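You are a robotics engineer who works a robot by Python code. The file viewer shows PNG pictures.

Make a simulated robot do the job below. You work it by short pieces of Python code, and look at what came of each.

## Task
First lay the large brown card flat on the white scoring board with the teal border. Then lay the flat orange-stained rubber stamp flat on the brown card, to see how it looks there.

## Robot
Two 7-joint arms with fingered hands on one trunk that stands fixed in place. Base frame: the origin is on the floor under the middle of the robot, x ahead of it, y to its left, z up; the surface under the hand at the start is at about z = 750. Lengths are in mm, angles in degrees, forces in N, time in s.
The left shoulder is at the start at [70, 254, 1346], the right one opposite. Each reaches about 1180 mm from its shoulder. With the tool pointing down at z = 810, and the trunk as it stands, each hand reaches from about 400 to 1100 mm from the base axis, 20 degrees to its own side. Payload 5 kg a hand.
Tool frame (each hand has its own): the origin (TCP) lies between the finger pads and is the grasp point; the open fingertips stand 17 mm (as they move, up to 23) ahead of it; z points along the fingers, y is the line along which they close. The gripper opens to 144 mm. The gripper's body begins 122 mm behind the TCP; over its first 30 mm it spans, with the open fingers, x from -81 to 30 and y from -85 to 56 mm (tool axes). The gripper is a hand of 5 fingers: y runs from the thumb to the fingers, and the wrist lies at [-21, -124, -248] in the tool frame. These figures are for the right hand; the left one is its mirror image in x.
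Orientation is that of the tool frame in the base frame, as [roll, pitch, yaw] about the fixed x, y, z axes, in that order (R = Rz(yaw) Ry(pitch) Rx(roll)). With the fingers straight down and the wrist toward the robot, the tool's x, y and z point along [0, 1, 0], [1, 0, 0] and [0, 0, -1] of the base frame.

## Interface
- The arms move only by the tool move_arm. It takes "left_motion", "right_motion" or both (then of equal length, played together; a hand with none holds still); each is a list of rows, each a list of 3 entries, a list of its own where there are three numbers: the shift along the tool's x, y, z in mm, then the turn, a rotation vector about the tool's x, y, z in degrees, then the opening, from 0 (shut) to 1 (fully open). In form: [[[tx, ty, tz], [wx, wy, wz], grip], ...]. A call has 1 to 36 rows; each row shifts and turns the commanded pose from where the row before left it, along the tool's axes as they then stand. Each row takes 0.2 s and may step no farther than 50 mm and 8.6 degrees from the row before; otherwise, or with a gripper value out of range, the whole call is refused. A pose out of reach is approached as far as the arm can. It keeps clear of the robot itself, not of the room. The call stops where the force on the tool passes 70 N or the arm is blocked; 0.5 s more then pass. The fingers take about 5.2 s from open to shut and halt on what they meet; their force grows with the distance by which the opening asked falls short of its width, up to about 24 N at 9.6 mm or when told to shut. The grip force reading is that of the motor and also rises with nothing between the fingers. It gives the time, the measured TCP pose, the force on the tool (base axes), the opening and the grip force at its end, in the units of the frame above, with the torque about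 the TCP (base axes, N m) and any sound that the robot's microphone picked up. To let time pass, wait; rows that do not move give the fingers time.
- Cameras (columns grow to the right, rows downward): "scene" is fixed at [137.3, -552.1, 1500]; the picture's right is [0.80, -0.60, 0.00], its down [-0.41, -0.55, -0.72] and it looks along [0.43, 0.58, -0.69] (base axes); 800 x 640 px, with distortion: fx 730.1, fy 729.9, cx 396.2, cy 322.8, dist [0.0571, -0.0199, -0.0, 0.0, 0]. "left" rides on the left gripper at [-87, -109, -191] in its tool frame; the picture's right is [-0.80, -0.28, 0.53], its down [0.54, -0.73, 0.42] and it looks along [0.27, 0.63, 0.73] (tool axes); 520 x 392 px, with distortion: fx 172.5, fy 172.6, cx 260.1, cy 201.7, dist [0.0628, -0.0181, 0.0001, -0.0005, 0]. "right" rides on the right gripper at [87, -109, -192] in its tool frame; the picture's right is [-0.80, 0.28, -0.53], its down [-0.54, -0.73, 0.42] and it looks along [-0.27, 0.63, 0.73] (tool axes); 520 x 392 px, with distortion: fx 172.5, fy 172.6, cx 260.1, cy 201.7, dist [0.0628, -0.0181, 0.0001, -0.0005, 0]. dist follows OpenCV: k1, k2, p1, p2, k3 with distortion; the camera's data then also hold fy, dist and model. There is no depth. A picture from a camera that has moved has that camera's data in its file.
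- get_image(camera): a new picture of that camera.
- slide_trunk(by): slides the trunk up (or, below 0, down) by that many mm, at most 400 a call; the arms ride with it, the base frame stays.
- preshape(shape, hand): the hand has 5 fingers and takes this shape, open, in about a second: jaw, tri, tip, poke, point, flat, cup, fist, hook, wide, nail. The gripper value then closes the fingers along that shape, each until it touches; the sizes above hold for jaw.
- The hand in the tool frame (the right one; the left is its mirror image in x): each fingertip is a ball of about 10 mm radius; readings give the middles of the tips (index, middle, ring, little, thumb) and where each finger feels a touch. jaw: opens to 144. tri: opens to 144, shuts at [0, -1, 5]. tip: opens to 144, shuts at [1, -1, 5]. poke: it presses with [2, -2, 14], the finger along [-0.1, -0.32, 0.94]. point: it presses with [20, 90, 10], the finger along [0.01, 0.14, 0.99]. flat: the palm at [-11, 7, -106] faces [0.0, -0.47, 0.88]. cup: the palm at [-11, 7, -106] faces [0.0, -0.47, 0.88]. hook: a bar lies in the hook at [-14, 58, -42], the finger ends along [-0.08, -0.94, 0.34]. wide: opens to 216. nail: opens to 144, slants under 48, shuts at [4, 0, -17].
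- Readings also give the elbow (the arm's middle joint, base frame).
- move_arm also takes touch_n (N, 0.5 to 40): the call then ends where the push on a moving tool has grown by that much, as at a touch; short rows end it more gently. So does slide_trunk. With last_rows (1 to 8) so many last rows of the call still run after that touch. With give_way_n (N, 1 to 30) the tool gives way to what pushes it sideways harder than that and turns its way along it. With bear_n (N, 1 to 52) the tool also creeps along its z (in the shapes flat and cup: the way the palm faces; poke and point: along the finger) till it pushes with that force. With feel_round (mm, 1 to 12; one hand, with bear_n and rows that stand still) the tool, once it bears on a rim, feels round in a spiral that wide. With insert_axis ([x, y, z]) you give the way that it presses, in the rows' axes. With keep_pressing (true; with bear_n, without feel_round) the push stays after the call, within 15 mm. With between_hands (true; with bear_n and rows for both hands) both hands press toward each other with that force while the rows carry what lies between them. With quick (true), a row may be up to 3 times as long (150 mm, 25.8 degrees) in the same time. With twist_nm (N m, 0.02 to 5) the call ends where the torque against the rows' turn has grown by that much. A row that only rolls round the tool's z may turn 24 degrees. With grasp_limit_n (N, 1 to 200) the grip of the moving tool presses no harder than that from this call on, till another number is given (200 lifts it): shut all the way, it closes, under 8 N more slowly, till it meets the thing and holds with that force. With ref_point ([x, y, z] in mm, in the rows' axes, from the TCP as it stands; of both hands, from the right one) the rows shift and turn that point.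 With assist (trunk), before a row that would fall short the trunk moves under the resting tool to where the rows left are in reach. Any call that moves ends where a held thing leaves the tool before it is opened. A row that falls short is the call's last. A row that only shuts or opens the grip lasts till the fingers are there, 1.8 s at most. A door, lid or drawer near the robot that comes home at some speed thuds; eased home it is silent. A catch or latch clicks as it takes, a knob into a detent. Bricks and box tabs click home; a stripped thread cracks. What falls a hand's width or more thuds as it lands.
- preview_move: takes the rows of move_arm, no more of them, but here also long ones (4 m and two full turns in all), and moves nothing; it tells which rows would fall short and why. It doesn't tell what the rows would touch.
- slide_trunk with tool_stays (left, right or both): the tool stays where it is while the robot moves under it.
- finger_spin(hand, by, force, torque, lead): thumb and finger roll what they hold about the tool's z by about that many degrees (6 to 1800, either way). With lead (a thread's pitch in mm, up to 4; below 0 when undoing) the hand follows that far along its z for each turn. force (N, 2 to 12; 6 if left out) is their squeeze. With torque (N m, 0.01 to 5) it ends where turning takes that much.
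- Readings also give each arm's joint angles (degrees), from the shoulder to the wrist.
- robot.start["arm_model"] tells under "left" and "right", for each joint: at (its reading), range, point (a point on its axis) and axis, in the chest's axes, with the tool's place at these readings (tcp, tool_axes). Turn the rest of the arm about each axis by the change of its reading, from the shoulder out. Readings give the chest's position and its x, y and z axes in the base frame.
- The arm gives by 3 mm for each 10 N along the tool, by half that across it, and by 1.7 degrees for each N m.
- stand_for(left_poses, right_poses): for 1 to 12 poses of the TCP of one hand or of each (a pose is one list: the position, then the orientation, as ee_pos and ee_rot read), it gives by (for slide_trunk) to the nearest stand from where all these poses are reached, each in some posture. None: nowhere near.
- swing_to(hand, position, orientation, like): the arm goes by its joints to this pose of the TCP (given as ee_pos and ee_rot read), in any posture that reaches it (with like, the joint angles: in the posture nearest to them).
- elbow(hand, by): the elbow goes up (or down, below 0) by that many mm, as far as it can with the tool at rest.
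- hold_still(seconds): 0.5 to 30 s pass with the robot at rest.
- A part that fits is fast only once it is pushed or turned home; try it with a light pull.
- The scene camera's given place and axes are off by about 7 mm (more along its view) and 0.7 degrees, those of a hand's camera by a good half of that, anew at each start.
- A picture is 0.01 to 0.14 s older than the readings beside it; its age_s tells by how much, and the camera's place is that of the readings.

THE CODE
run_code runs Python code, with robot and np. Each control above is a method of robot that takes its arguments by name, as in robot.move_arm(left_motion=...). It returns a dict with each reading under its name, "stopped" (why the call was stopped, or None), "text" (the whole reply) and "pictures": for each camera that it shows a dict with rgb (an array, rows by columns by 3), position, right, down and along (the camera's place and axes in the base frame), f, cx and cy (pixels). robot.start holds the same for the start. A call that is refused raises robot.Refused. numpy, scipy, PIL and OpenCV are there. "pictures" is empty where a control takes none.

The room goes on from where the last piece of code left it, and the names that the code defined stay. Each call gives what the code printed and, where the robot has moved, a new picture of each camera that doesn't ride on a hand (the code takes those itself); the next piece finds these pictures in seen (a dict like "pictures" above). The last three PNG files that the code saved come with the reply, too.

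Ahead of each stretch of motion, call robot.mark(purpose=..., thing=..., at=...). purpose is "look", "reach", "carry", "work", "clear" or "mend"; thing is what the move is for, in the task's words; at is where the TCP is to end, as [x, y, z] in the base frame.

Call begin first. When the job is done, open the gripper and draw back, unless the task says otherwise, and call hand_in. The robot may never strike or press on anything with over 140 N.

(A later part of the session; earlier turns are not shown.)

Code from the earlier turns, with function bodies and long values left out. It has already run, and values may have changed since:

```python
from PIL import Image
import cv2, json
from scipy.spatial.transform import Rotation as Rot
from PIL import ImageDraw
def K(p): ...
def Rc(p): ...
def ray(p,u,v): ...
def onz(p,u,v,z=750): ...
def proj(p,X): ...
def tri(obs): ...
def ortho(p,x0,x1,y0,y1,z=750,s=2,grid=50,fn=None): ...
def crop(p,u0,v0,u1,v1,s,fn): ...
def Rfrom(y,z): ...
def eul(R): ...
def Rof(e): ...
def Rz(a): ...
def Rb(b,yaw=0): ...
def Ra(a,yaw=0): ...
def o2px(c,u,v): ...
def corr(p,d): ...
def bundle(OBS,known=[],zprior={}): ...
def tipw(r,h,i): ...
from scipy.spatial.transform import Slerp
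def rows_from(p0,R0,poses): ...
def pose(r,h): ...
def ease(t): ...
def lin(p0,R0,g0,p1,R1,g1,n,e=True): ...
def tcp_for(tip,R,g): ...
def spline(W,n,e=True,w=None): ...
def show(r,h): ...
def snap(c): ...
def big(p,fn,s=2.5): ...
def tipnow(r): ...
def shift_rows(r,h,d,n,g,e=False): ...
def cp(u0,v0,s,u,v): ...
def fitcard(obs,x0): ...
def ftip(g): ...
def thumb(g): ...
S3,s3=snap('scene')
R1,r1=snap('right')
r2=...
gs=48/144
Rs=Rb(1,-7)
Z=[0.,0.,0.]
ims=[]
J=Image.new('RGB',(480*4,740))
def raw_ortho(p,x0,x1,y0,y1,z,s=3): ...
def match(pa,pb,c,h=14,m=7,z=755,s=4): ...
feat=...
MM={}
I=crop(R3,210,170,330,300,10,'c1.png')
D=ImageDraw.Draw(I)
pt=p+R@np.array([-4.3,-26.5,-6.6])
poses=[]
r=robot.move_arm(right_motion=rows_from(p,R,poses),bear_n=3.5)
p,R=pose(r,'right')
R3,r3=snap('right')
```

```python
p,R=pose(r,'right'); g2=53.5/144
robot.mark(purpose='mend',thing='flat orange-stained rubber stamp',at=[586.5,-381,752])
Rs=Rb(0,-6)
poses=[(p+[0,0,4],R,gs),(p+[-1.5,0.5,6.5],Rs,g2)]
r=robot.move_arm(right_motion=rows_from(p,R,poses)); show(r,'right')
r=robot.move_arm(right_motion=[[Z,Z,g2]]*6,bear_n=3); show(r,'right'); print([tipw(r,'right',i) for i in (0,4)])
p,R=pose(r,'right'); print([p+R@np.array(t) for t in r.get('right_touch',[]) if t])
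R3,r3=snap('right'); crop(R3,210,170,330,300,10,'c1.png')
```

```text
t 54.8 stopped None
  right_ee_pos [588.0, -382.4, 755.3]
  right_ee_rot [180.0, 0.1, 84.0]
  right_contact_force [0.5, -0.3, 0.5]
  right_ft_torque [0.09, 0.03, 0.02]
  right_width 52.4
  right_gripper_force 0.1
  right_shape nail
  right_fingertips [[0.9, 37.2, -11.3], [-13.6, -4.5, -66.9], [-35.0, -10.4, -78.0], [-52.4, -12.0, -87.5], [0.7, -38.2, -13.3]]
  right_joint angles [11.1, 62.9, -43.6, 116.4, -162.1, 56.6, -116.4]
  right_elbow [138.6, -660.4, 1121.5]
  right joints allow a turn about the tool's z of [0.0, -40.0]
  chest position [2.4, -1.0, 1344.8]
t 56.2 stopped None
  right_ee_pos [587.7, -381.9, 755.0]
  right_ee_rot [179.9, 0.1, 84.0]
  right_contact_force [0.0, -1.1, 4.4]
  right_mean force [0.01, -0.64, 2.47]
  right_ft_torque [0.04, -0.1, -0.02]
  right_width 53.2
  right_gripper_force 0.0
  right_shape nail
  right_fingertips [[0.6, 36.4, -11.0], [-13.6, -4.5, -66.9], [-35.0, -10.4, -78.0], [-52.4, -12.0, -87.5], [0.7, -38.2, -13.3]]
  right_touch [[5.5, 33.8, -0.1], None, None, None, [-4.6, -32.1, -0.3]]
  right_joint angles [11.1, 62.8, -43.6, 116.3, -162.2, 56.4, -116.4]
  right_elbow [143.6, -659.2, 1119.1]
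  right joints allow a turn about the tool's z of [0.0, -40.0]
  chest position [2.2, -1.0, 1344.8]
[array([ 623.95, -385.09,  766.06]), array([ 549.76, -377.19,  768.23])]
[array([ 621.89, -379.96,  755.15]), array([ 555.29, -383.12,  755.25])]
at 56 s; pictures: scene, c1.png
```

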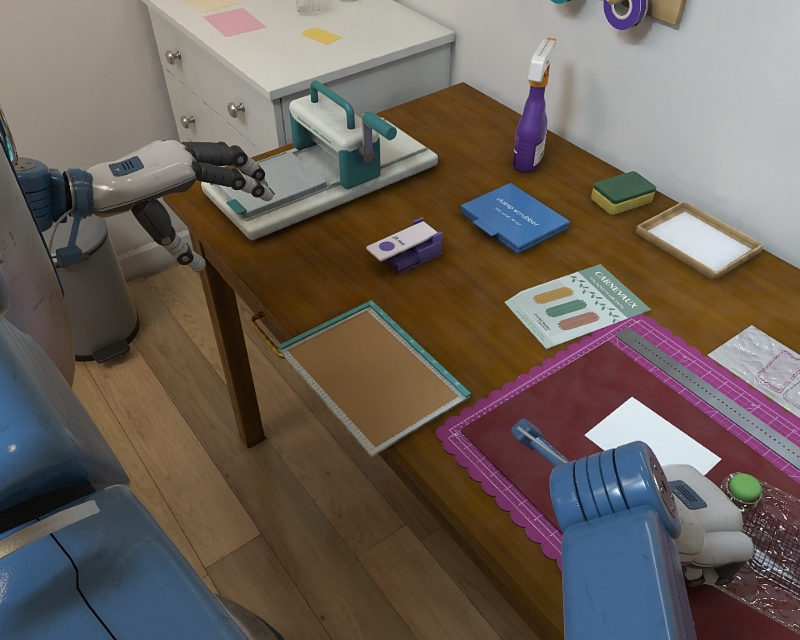

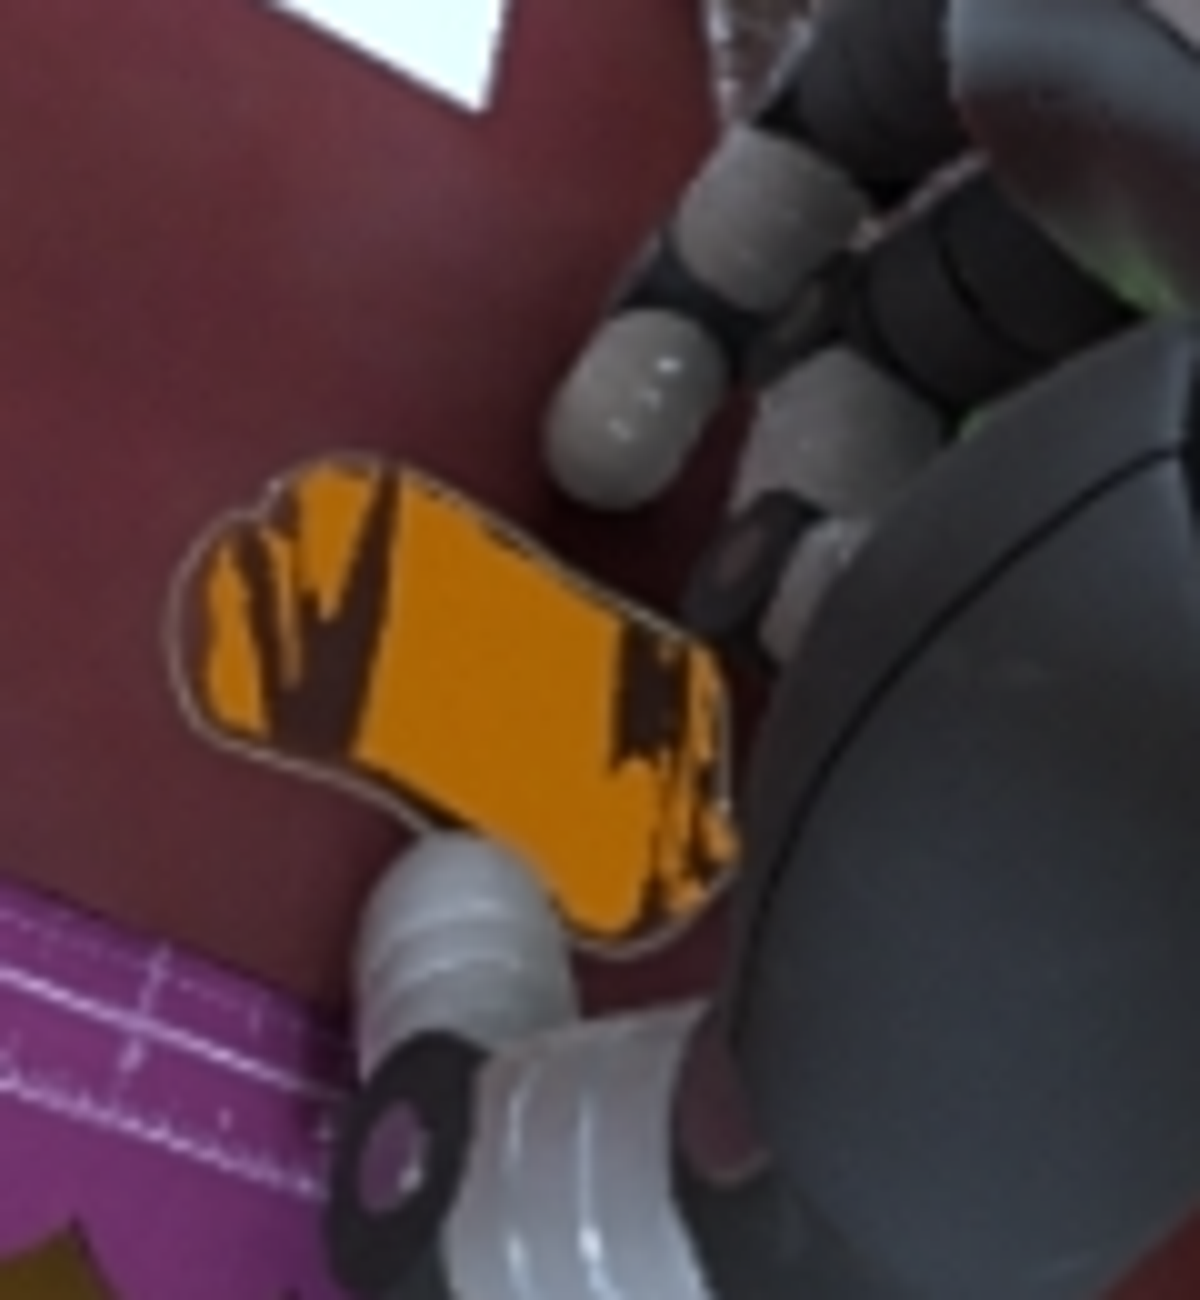

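```python
def touches(r,h='right'):
    p,R=pose(r,h); return [p+R@np.array(t) for t in r.get(h+'_touch',[]) if t]
robot.mark(purpose='reach',thing='flat orange-stained rubber stamp',at=[586.5,-381.5,749])
g3=50.2/144
r=robot.move_arm(right_motion=[[[0,-1.2,2.0],Z,g3],[[0,-0.6,1.6],Z,g3]]+[[Z,Z,g3]]*3,bear_n=4,grasp_limit_n=5); show(r,'right'); print(touches(r))
R3,r3=snap('right'); crop(R3,210,170,330,300,10,'c1.png')
```

```text
t 57.5 stopped stopped in row 5 (right hand): the held thing left the tool; the commanded pose is now the measured one
  right_ee_pos [586.6, -381.1, 753.2]
  right_ee_rot [179.8, 0.0, 84.0]
  right_contact_force [0.1, -0.7, -0.9]
  right_mean force [2.21, -0.75, 3.94]
  right_ft_torque [0.01, 0.0, 0.03]
  right_width 49.7
  right_gripper_force 0.1
  right_shape nail
  right_fingertips [[1.7, 35.7, -14.0], [-11.1, -6.0, -66.3], [-34.8, -11.4, -80.9], [-52.1, -11.6, -89.8], [3.4, -36.2, -15.9]]
  right_joint angles [10.8, 62.8, -43.7, 116.4, -162.6, 56.3, -116.1]
  right_elbow [136.2, -658.3, 1120.4]
  right joints allow a turn about the tool's z of [0.0, -40.0]
  chest position [2.6, -1.1, 1344.7]
[]
at 58 s; pictures: scene, c1.png
```

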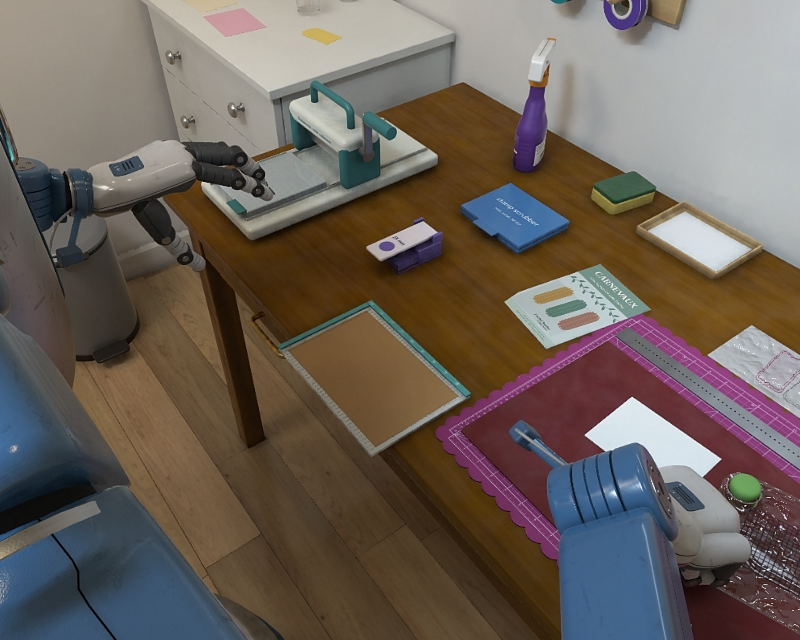

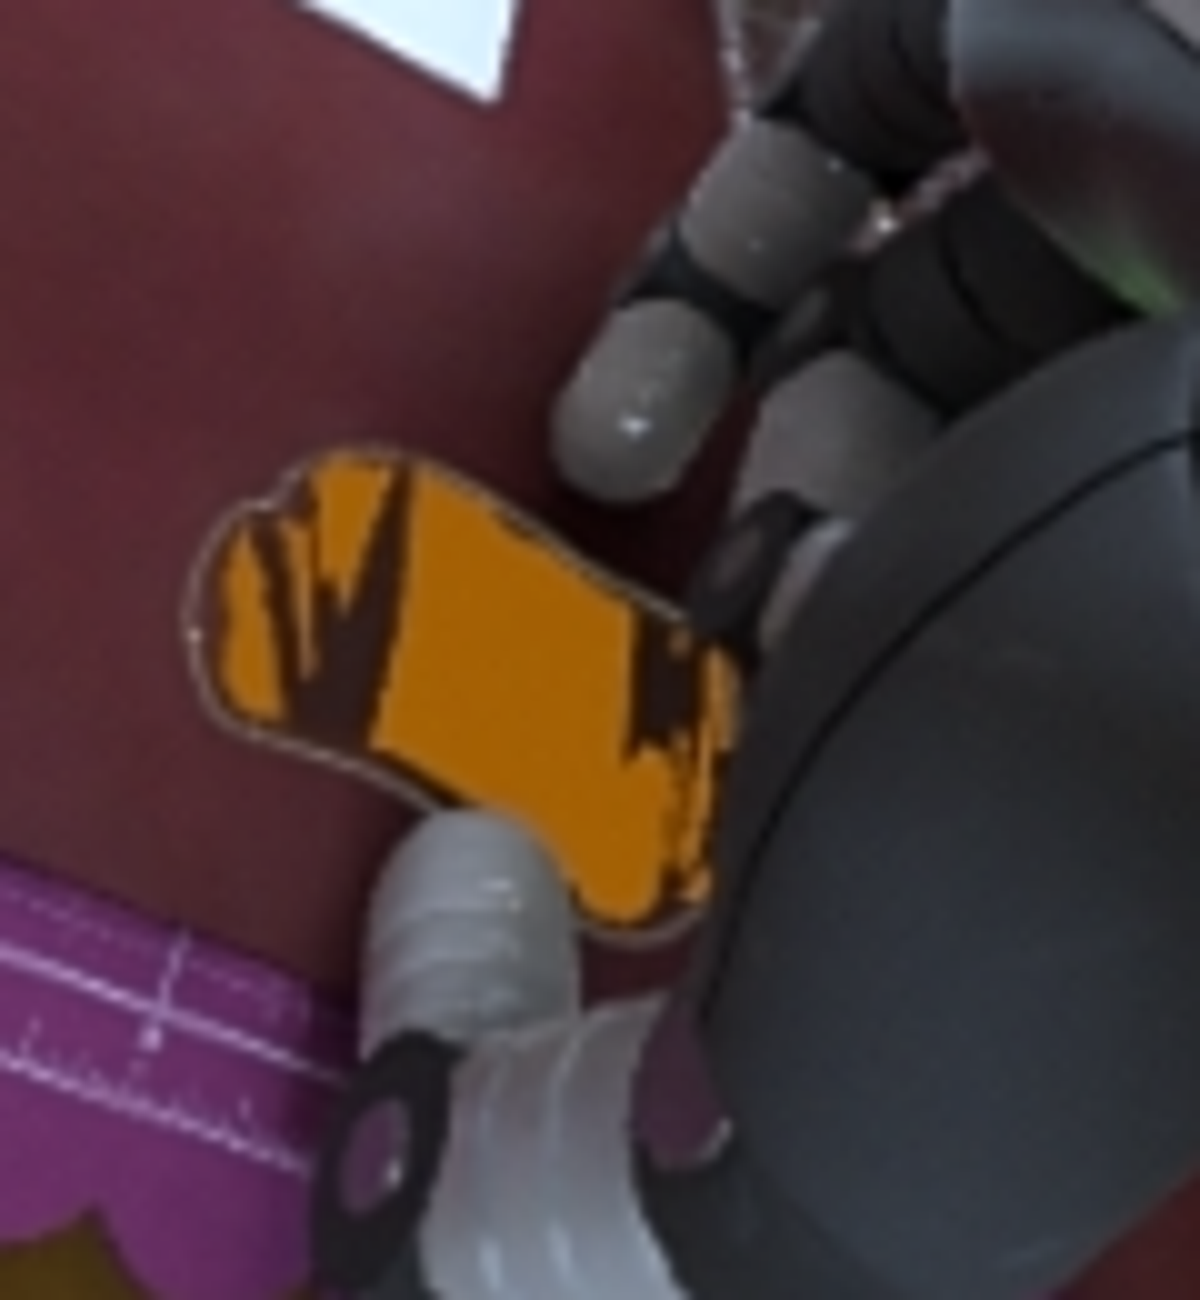

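```python
r=robot.move_arm(right_motion=[[[0,0,1.0],Z,g3]]+[[Z,Z,g3]]*5,bear_n=4); show(r,'right'); print(touches(r))
R3,r3=snap('right'); crop(R3,210,170,330,300,10,'c1.png')
```

```text
t 59.0 stopped None
  right_ee_pos [586.9, -380.4, 751.0]
  right_ee_rot [179.5, -0.1, 84.0]
  right_contact_force [1.0, -0.3, 4.4]
  right_mean force [0.15, 0.27, 3.83]
  right_ft_torque [0.01, -0.12, -0.03]
  right_width 50.0
  right_gripper_force 0.0
  right_shape nail
  right_fingertips [[1.4, 34.7, -14.4], [-11.1, -6.0, -66.3], [-35.5, -10.9, -79.6], [-51.1, -12.3, -87.7], [3.4, -36.2, -15.9]]
  right_touch [[6.5, 30.9, -2.4], None, None, None, [-4.1, -29.5, -4.0]]
  right_joint angles [10.6, 62.7, -43.7, 116.1, -163.1, 55.9, -115.9]
  right_elbow [135.2, -658.7, 1117.0]
  right joints allow a turn about the tool's z of [0.0, -40.0]
  chest position [2.2, -0.8, 1344.8]
[array([ 618.29, -377.17,  753.68]), array([ 557.1 , -381.4 ,  754.74])]
at 59 s; pictures: scene, c1.png
```

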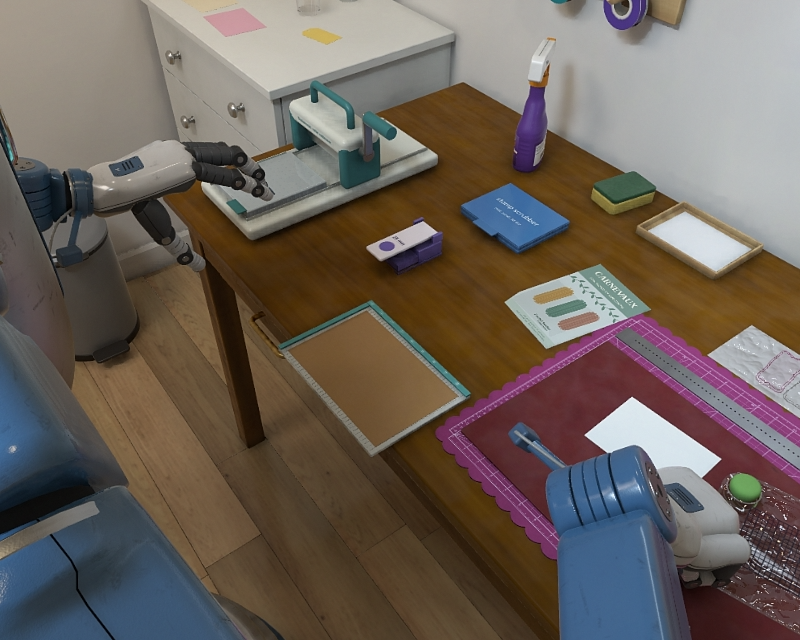

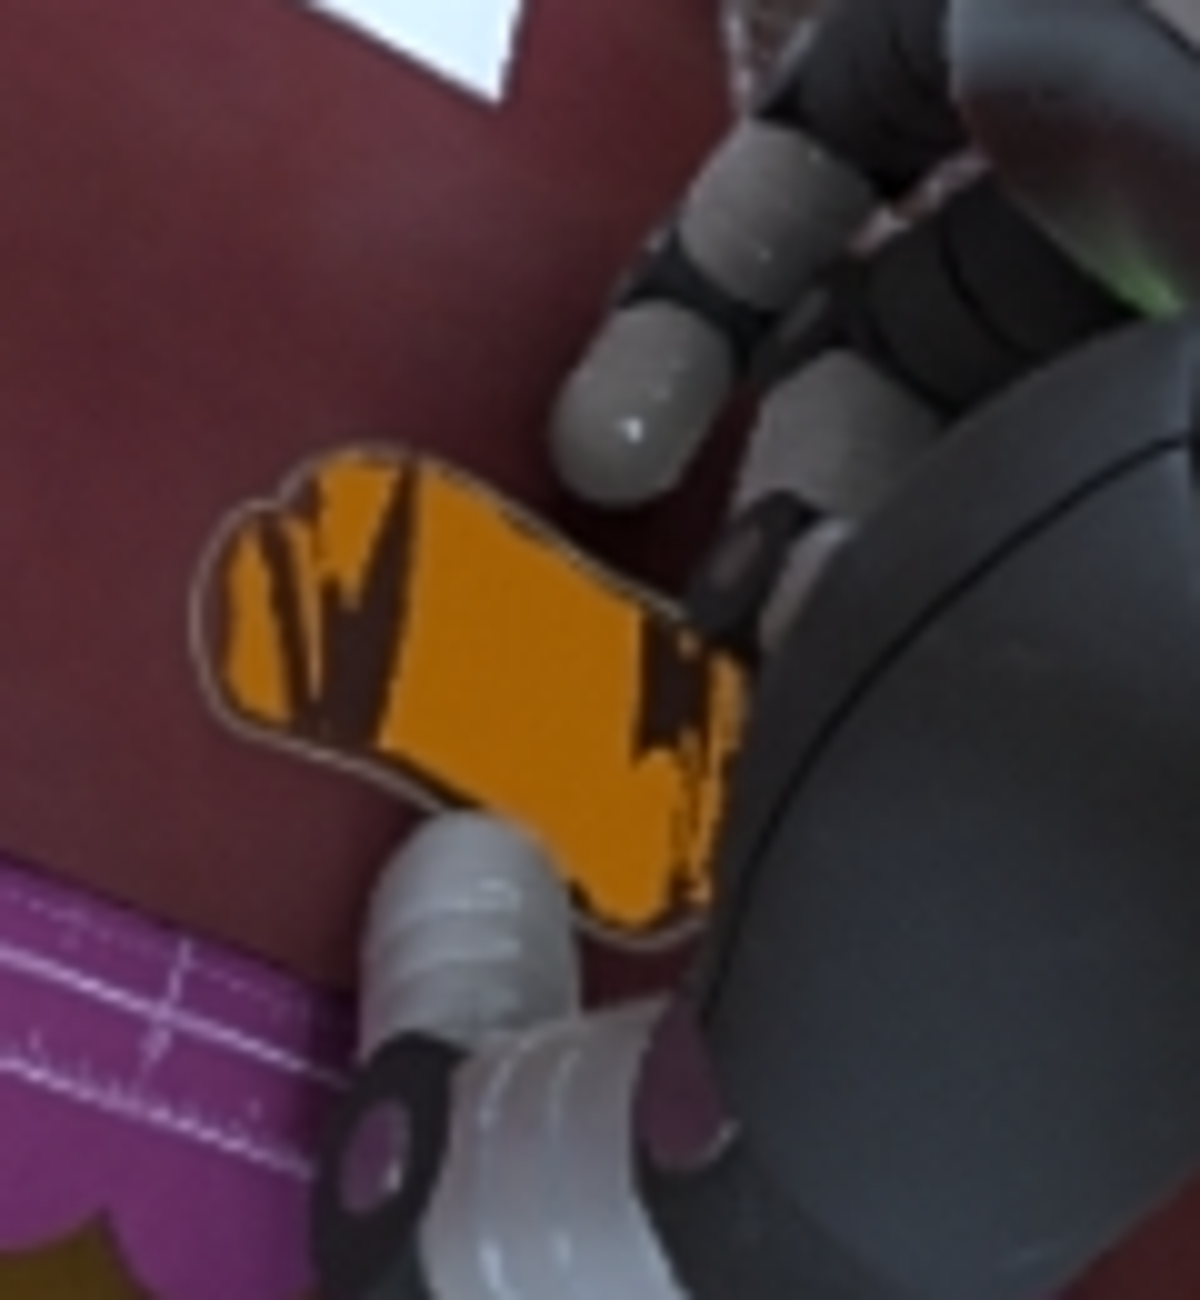

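```python
g4=46.9/144
r=robot.move_arm(right_motion=[[[0,-0.5,1.2],Z,g3],[[0,0,1.6],Z,g4]]+[[Z,Z,g4]]*2,bear_n=4); show(r,'right'); print(touches(r))
R3,r3=snap('right'); crop(R3,210,170,330,300,10,'c1.png')
```

```text
t 60.4 stopped None
  right_ee_pos [586.2, -382.8, 749.7]
  right_ee_rot [179.8, 0.0, 83.9]
  right_contact_force [-0.4, -0.9, 0.8]
  right_mean force [0.97, -0.12, 2.43]
  right_ft_torque [-0.03, -0.07, -0.01]
  right_width 44.5
  right_gripper_force 0.1
  right_shape nail
  right_fingertips [[1.5, 33.3, -18.0], [-11.8, -5.1, -66.7], [-35.0, -11.4, -80.6], [-50.9, -13.1, -90.5], [1.2, -35.6, -17.2]]
  right_touch [[6.6, 28.0, -6.3], None, None, None, None]
  right_joint angles [10.6, 62.6, -43.8, 116.0, -163.1, 55.9, -115.9]
  right_elbow [135.2, -657.9, 1119.6]
  right joints allow a turn about the tool's z of [0.0, -40.0]
  chest position [2.4, -1.0, 1344.7]
[array([ 614.72, -379.21,  756.1 ])]
at 60 s; pictures: scene, c1.png
```

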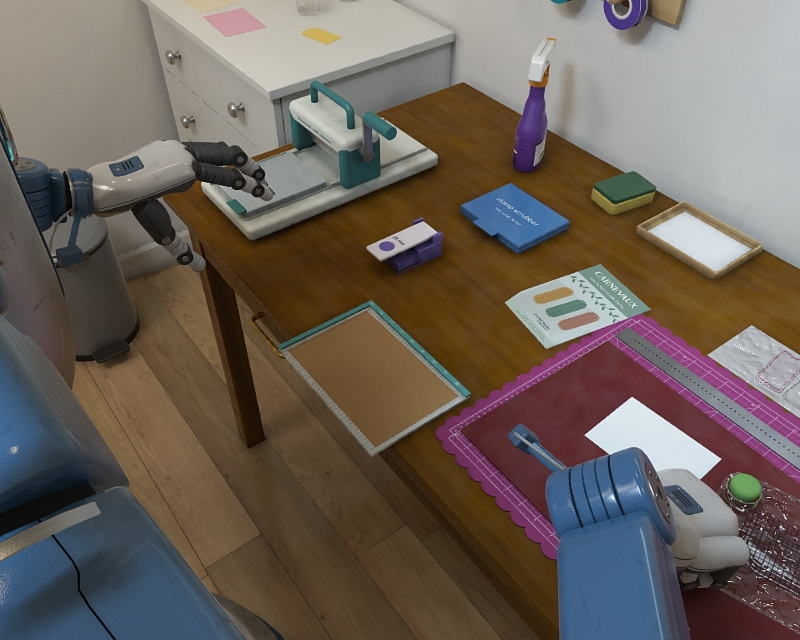

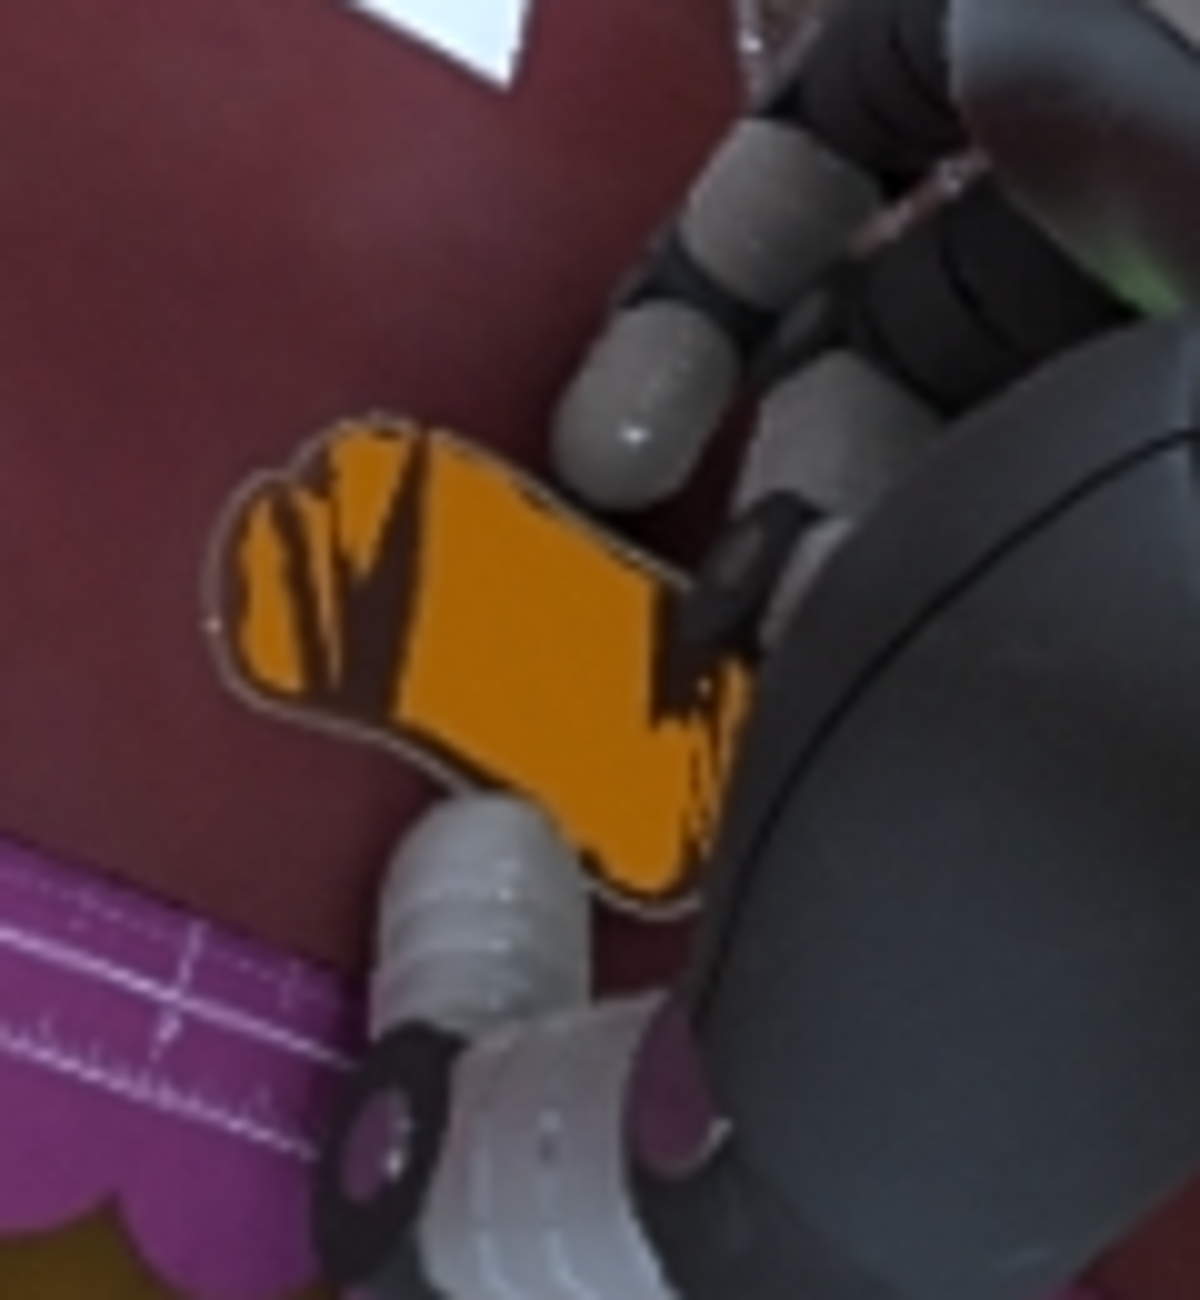

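```python
r=robot.move_arm(right_motion=[[[0,0,0.6],Z,g4]]+[[Z,Z,g4]]*3,bear_n=3); show(r,'right'); print(touches(r))
r=robot.move_arm(right_motion=[[Z,Z,0]]*4,bear_n=3,grasp_limit_n=5); show(r,'right'); print(touches(r))
R3,r3=snap('right'); crop(R3,210,170,330,300,10,'c1.png')
```

```text
t 61.4 stopped None
  right_ee_pos [586.6, -382.8, 749.8]
  right_ee_rot [179.7, 0.0, 84.0]
  right_contact_force [-0.9, -1.3, 2.6]
  right_mean force [-1.36, -0.47, 3.78]
  right_ft_torque [0.01, -0.09, -0.05]
  right_width 45.1
  right_gripper_force 0.1
  right_shape nail
  right_fingertips [[2.2, 34.0, -15.9], [-11.8, -5.1, -66.7], [-35.1, -10.3, -79.5], [-52.0, -11.6, -87.4], [1.2, -35.6, -17.2]]
  right_touch [[6.5, 28.2, -5.9], None, None, None, None]
  right_joint angles [10.5, 62.6, -43.8, 115.9, -163.3, 55.9, -115.8]
  right_elbow [135.2, -657.9, 1119.6]
  right joints allow a turn about the tool's z of [0.0, -40.0]
  chest position [2.2, -1.0, 1344.8]
[array([ 615.29, -379.28,  755.85])]
t 63.0 stopped None
  right_ee_pos [586.3, -382.2, 750.1]
  right_ee_rot [179.7, 0.0, 83.9]
  right_contact_force [0.3, -1.0, 3.4]
  right_mean force [1.13, -0.88, 3.27]
  right_ft_torque [0.03, -0.1, -0.05]
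  right_width 42.1
  right_gripper_force 4.9
  right_shape nail
  right_fingertips [[2.0, 31.6, -16.1], [-12.4, -5.1, -80.4], [-34.1, -7.5, -90.2], [-51.6, -9.4, -98.2], [2.9, -31.4, -18.2]]
  right_touch [[1.3, 26.3, -6.4], None, None, None, [-2.3, -23.2, -7.6]]
  right_joint angles [10.6, 62.5, -43.8, 115.9, -163.2, 55.9, -115.8]
  right_elbow [140.4, -657.9, 1120.3]
  right joints allow a turn about the tool's z of [0.0, -40.0]
  chest position [2.4, -1.0, 1344.8]
[array([ 612.56, -383.7 ,  756.64]), array([ 562.95, -382.02,  757.58])]
at 63 s; pictures: scene, c1.png
```

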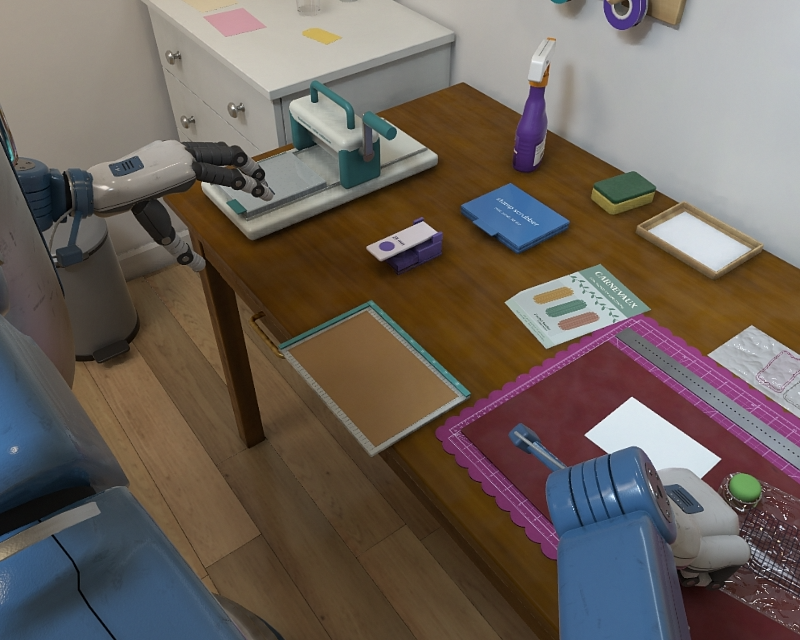

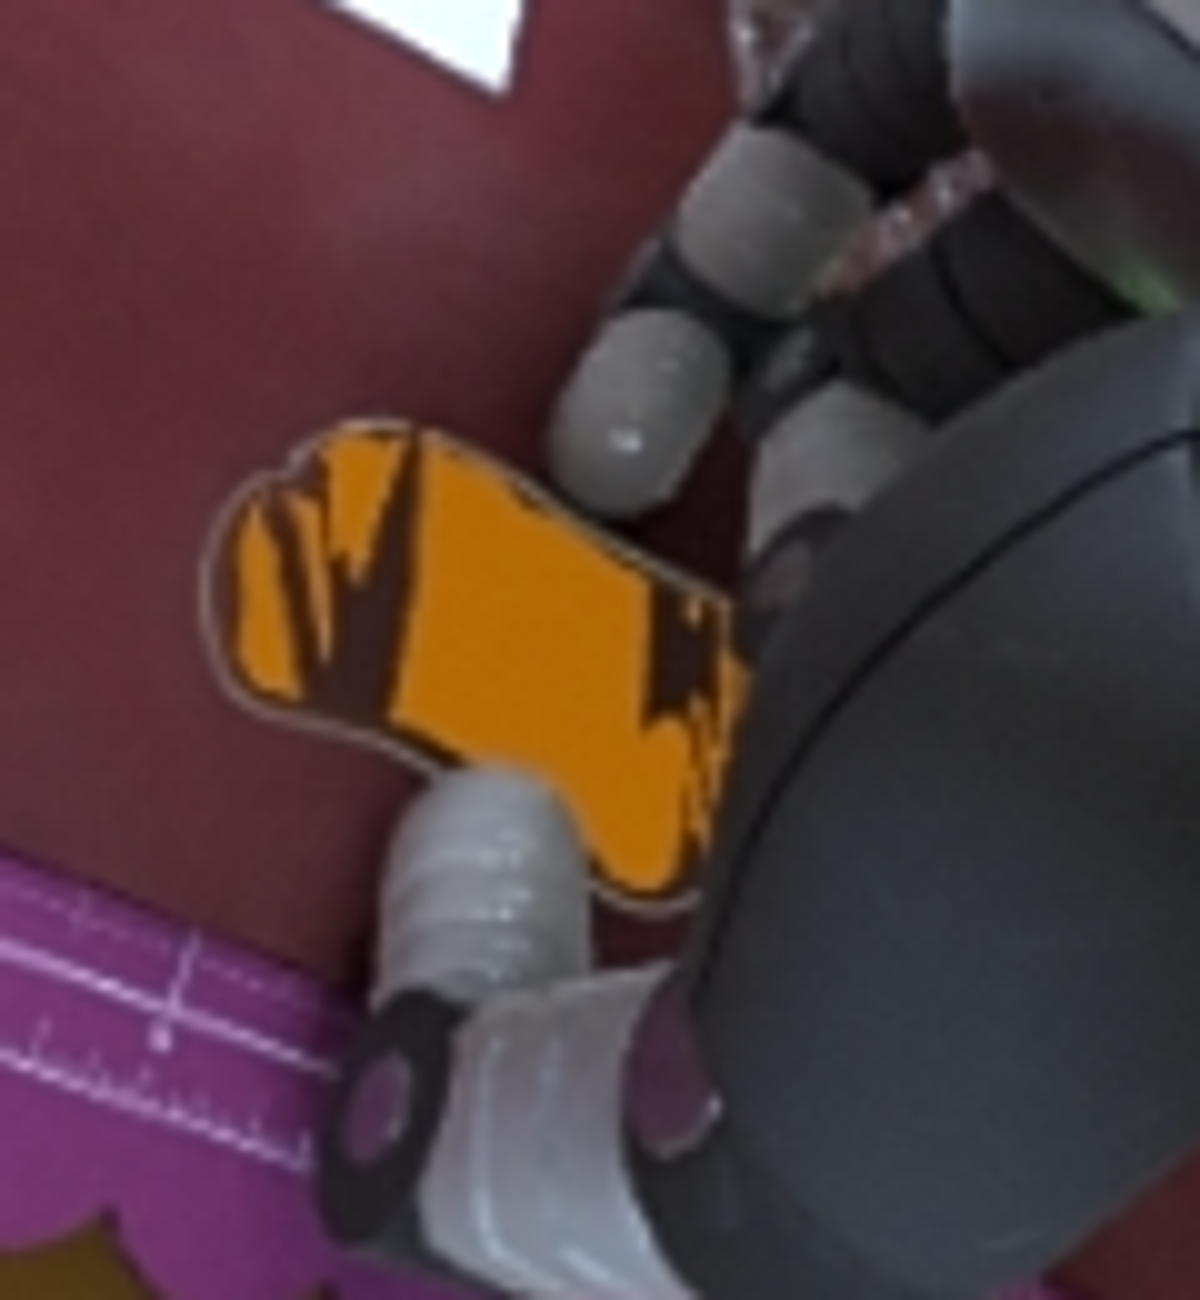

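```python
robot.mark(purpose='carry',thing='flat orange-stained rubber stamp',at=[510,27,752])
r=robot.move_arm(right_motion=[[[0,0,-d],Z,0] for d in [3,6,8,8]]); show(r,'right'); print(touches(r))
R4,r4=snap('right'); crop(R4,210,170,330,300,10,'c1.png')
```

```text
t 64.2 stopped None
  right_ee_pos [586.0, -381.7, 774.2]
  right_ee_rot [179.8, 0.0, 84.0]
  right_contact_force [0.5, 0.6, 1.1]
  right_ft_torque [0.04, 0.02, -0.01]
  right_width 41.5
  right_gripper_force 5.3
  right_shape nail
  right_fingertips [[2.6, 32.1, -16.3], [-12.0, -3.6, -79.7], [-36.0, -6.5, -90.2], [-51.6, -9.4, -98.2], [2.9, -31.4, -18.2]]
  right_touch [[-3.8, 25.9, -7.1], None, None, None, [-2.7, -23.0, -7.5]]
  right_joint angles [11.5, 64.2, -43.2, 118.4, -161.0, 57.7, -116.0]
  right_elbow [141.4, -662.5, 1128.8]
  right joints allow a turn about the tool's z of [0.0, -40.0]
  chest position [2.5, -1.0, 1344.7]
[array([ 611.34, -388.18,  781.39]), array([ 562.82, -381.98,  781.62])]
at 64 s; pictures: scene, c1.png
```

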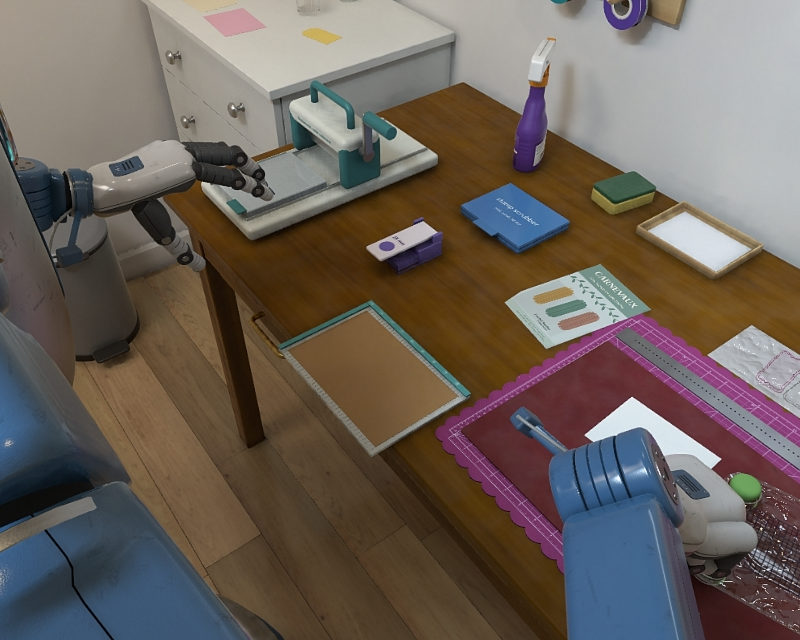

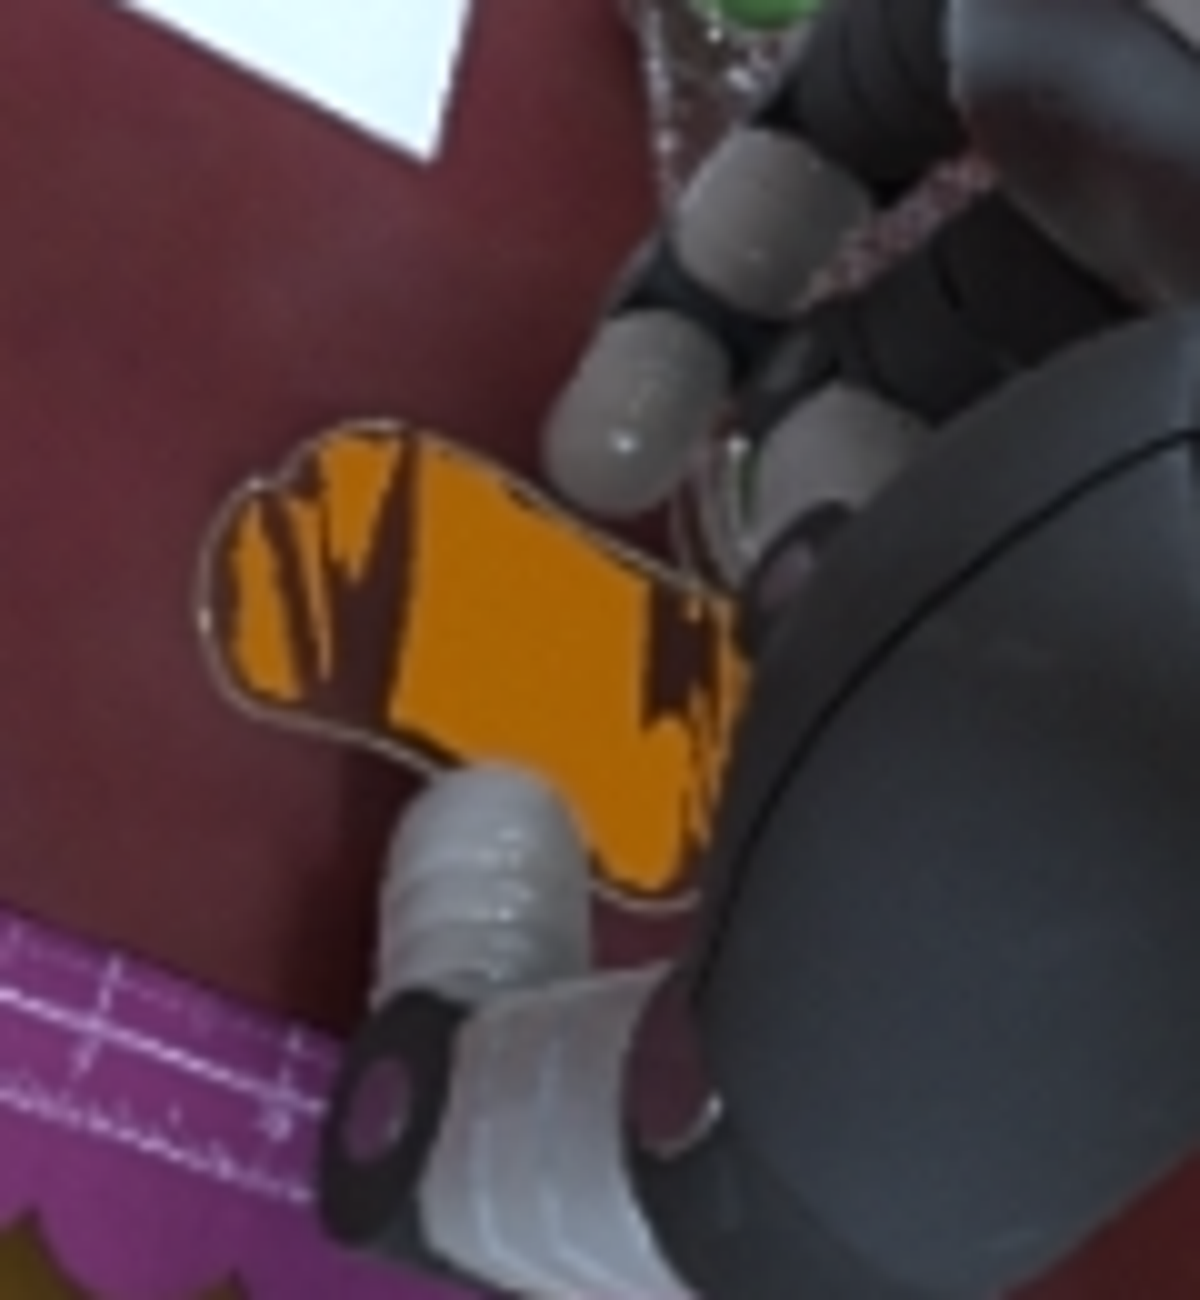

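```python
p,R=pose(r,'right'); Re=Rb(0,0)
n=20
Wp=spline([p,[582,-355,795],[550,-180,808],[517,-10,795],[511,26,764]],n)
sl=Slerp([0,1],Rot.from_matrix([R,Re]))
poses=[(w,sl(ease((i+1)/n)).as_matrix(),0) for i,w in enumerate(Wp)]
rows=rows_from(p,R,poses); print([round(np.linalg.norm(x[0])) for x in rows])
pv=robot.preview_move(right_motion=rows+[[[0,0,14],Z,0]])['text'];print(pv)
if pv.startswith('every'):
    r=robot.move_arm(right_motion=rows); show(r,'right'); print(touches(r))
    R4,r4=snap('right'); big(r4,'right.png'); S5,s5=snap('scene'); crop(S5,250,270,500,480,5,'c1.png')
```

```text
[8, 13, 15, 18, 21, 25, 28, 29, 30, 30, 31, 31, 30, 27, 24, 21, 17, 16, 13, 8]
every row is in reach
right fingertips at the last pose, as now bent (base frame): [[543.0, 29.0, 765.0], [507.0, 14.0, 829.0], [504.0, -10.0, 839.0], [502.0, -26.0, 847.0], [480.0, 29.0, 767.0]]
t 71.0 stopped None
  right_ee_pos [510.0, 25.4, 764.1]
  right_ee_rot [179.7, -0.1, 89.7]
  right_contact_force [0.2, 0.0, -0.2]
  right_ft_torque [0.02, 0.01, 0.01]
  right_width 41.3
  right_gripper_force 5.1
  right_shape nail
  right_fingertips [[2.6, 32.1, -16.3], [-12.0, -3.6, -79.7], [-36.0, -6.5, -90.2], [-51.6, -9.4, -98.2], [2.9, -31.4, -18.2]]
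  right_touch [[-4.2, 26.2, -6.9], None, None, None, [-1.8, -23.1, -7.4]]
  right_joint angles [71.5, 19.2, -120.1, 118.0, -159.5, 84.8, -61.4]
  right_elbow [492.3, -380.2, 1186.4]
  right joints allow a turn about the tool's z of [310.0, -20.0]
  chest position [3.9, 2.3, 1346.6]
[array([536.14,  21.05, 771.13]), array([486.85,  23.71, 771.38])]
at 71 s; pictures: scene, right.png, c1.png
```

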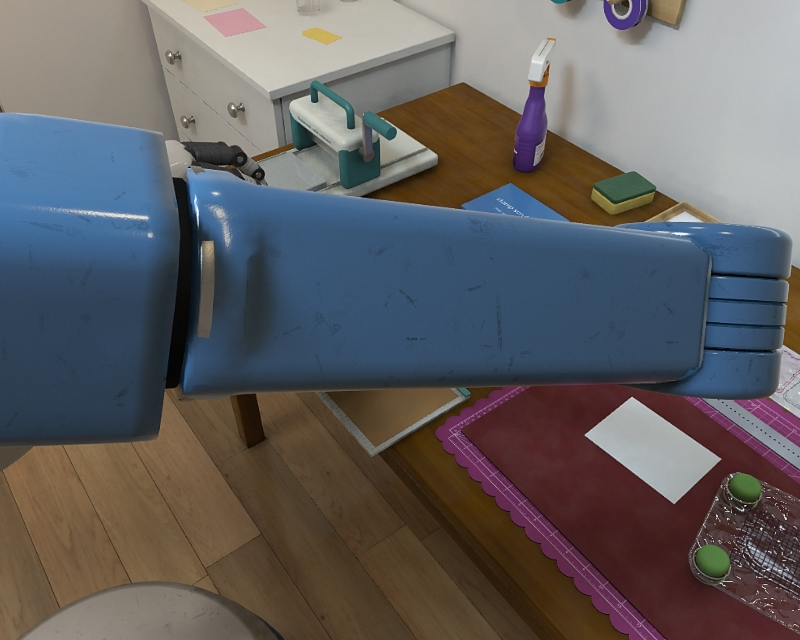

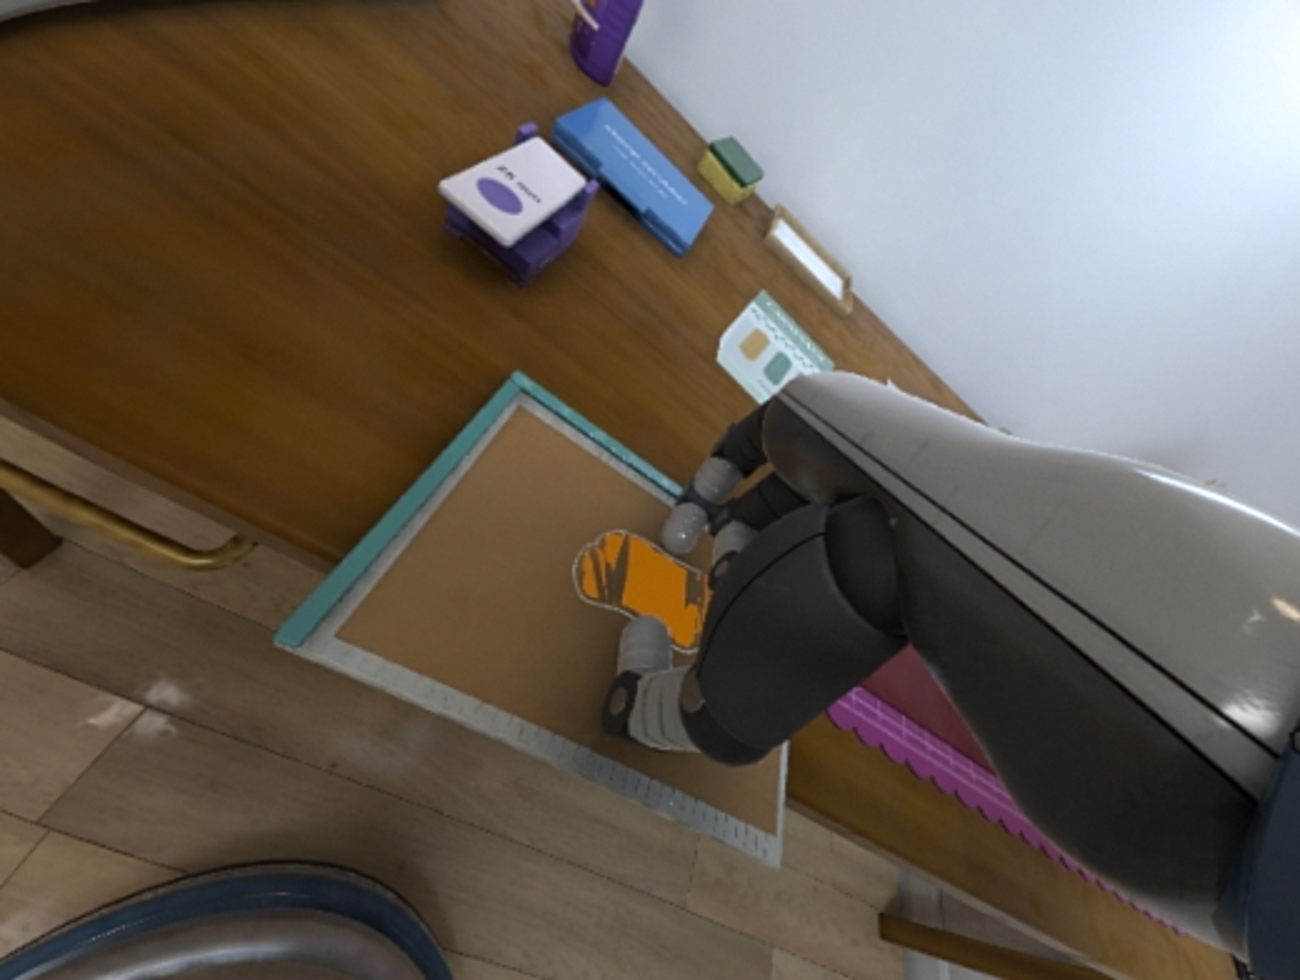

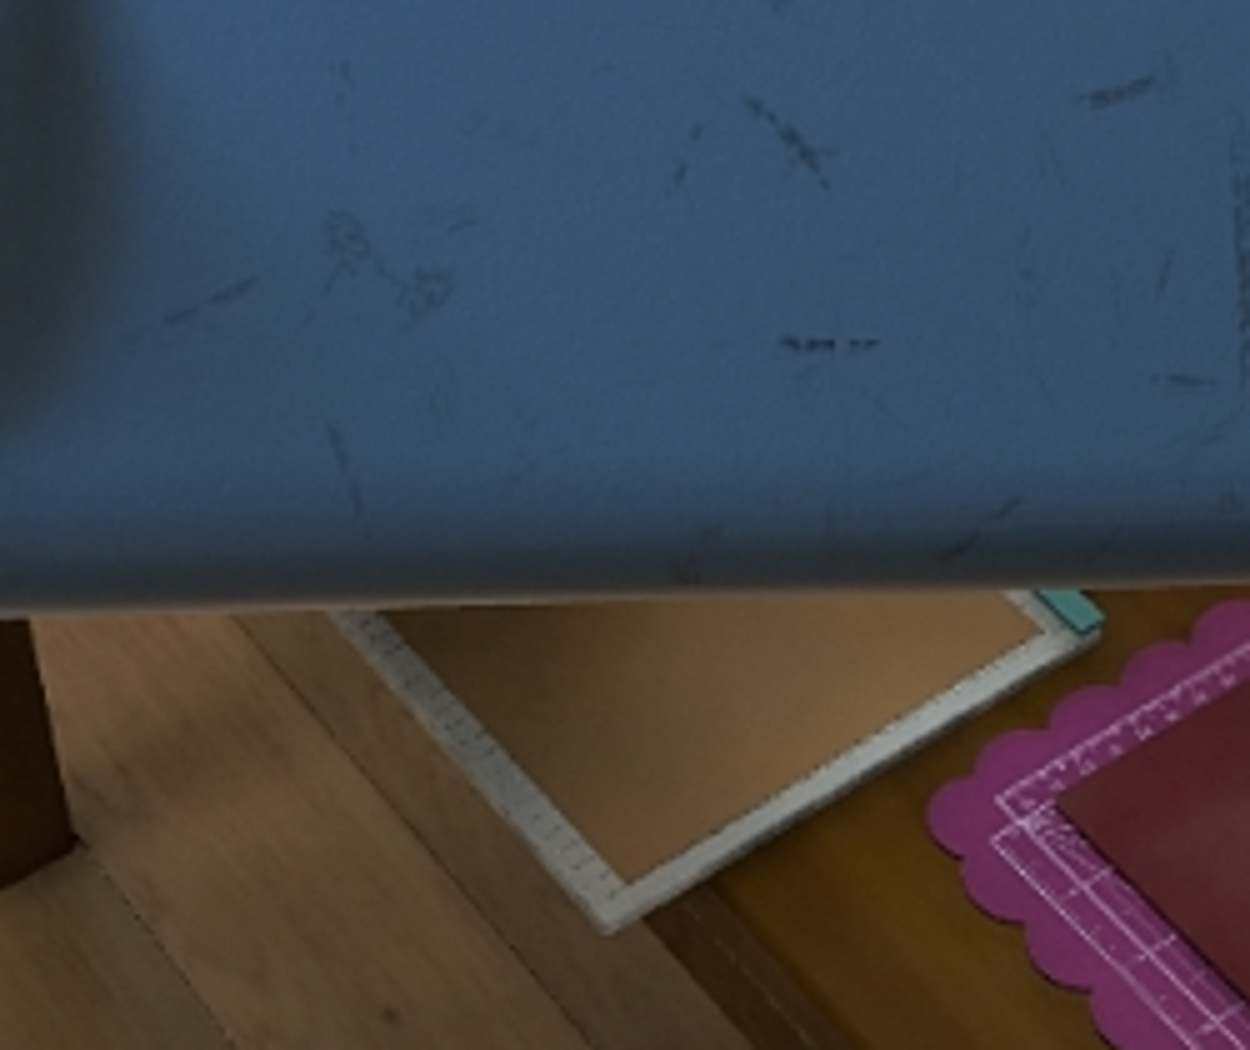

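```python
p,R=pose(r,'right')
poses=[(p+[0,0.5,-d],R,0) for d in [4,7,9,10.5,12,13,14,15,16,17,18]]
r=robot.move_arm(right_motion=rows_from(p,R,poses),touch_n=2); show(r,'right'); print(touches(r))
R4,r4=snap('right'); crop(R4,210,170,330,300,10,'c1.png')
```

```text
t 72.7 stopped stopped in row 6 (right hand): the force on the tool changed by as much as was asked; the commanded pose now lies on the row's line, as far along as the tool got
  right_ee_pos [512.9, 27.7, 752.0]
  right_ee_rot [179.7, -0.1, 89.8]
  right_contact_force [0.2, 0.4, 0.1]
  right_ft_torque [0.03, -0.03, 0.0]
  right_width 41.2
  right_gripper_force 5.1
  right_shape nail
  right_fingertips [[2.6, 32.1, -16.3], [-12.0, -3.6, -79.7], [-36.0, -6.5, -90.2], [-51.6, -9.4, -98.2], [2.9, -31.4, -18.2]]
  right_touch [[-3.0, 26.2, -6.4], None, None, None, [-2.3, -23.3, -6.4]]
  right_joint angles [70.8, 18.8, -120.5, 116.8, -160.2, 84.2, -61.2]
  right_elbow [491.8, -376.9, 1180.1]
  right joints allow a turn about the tool's z of [310.0, -20.0]
  chest position [3.8, 2.3, 1346.6]
[array([539.06,  24.6 , 758.53]), array([489.56,  25.47, 758.27])]
at 73 s; pictures: scene, c1.png
```

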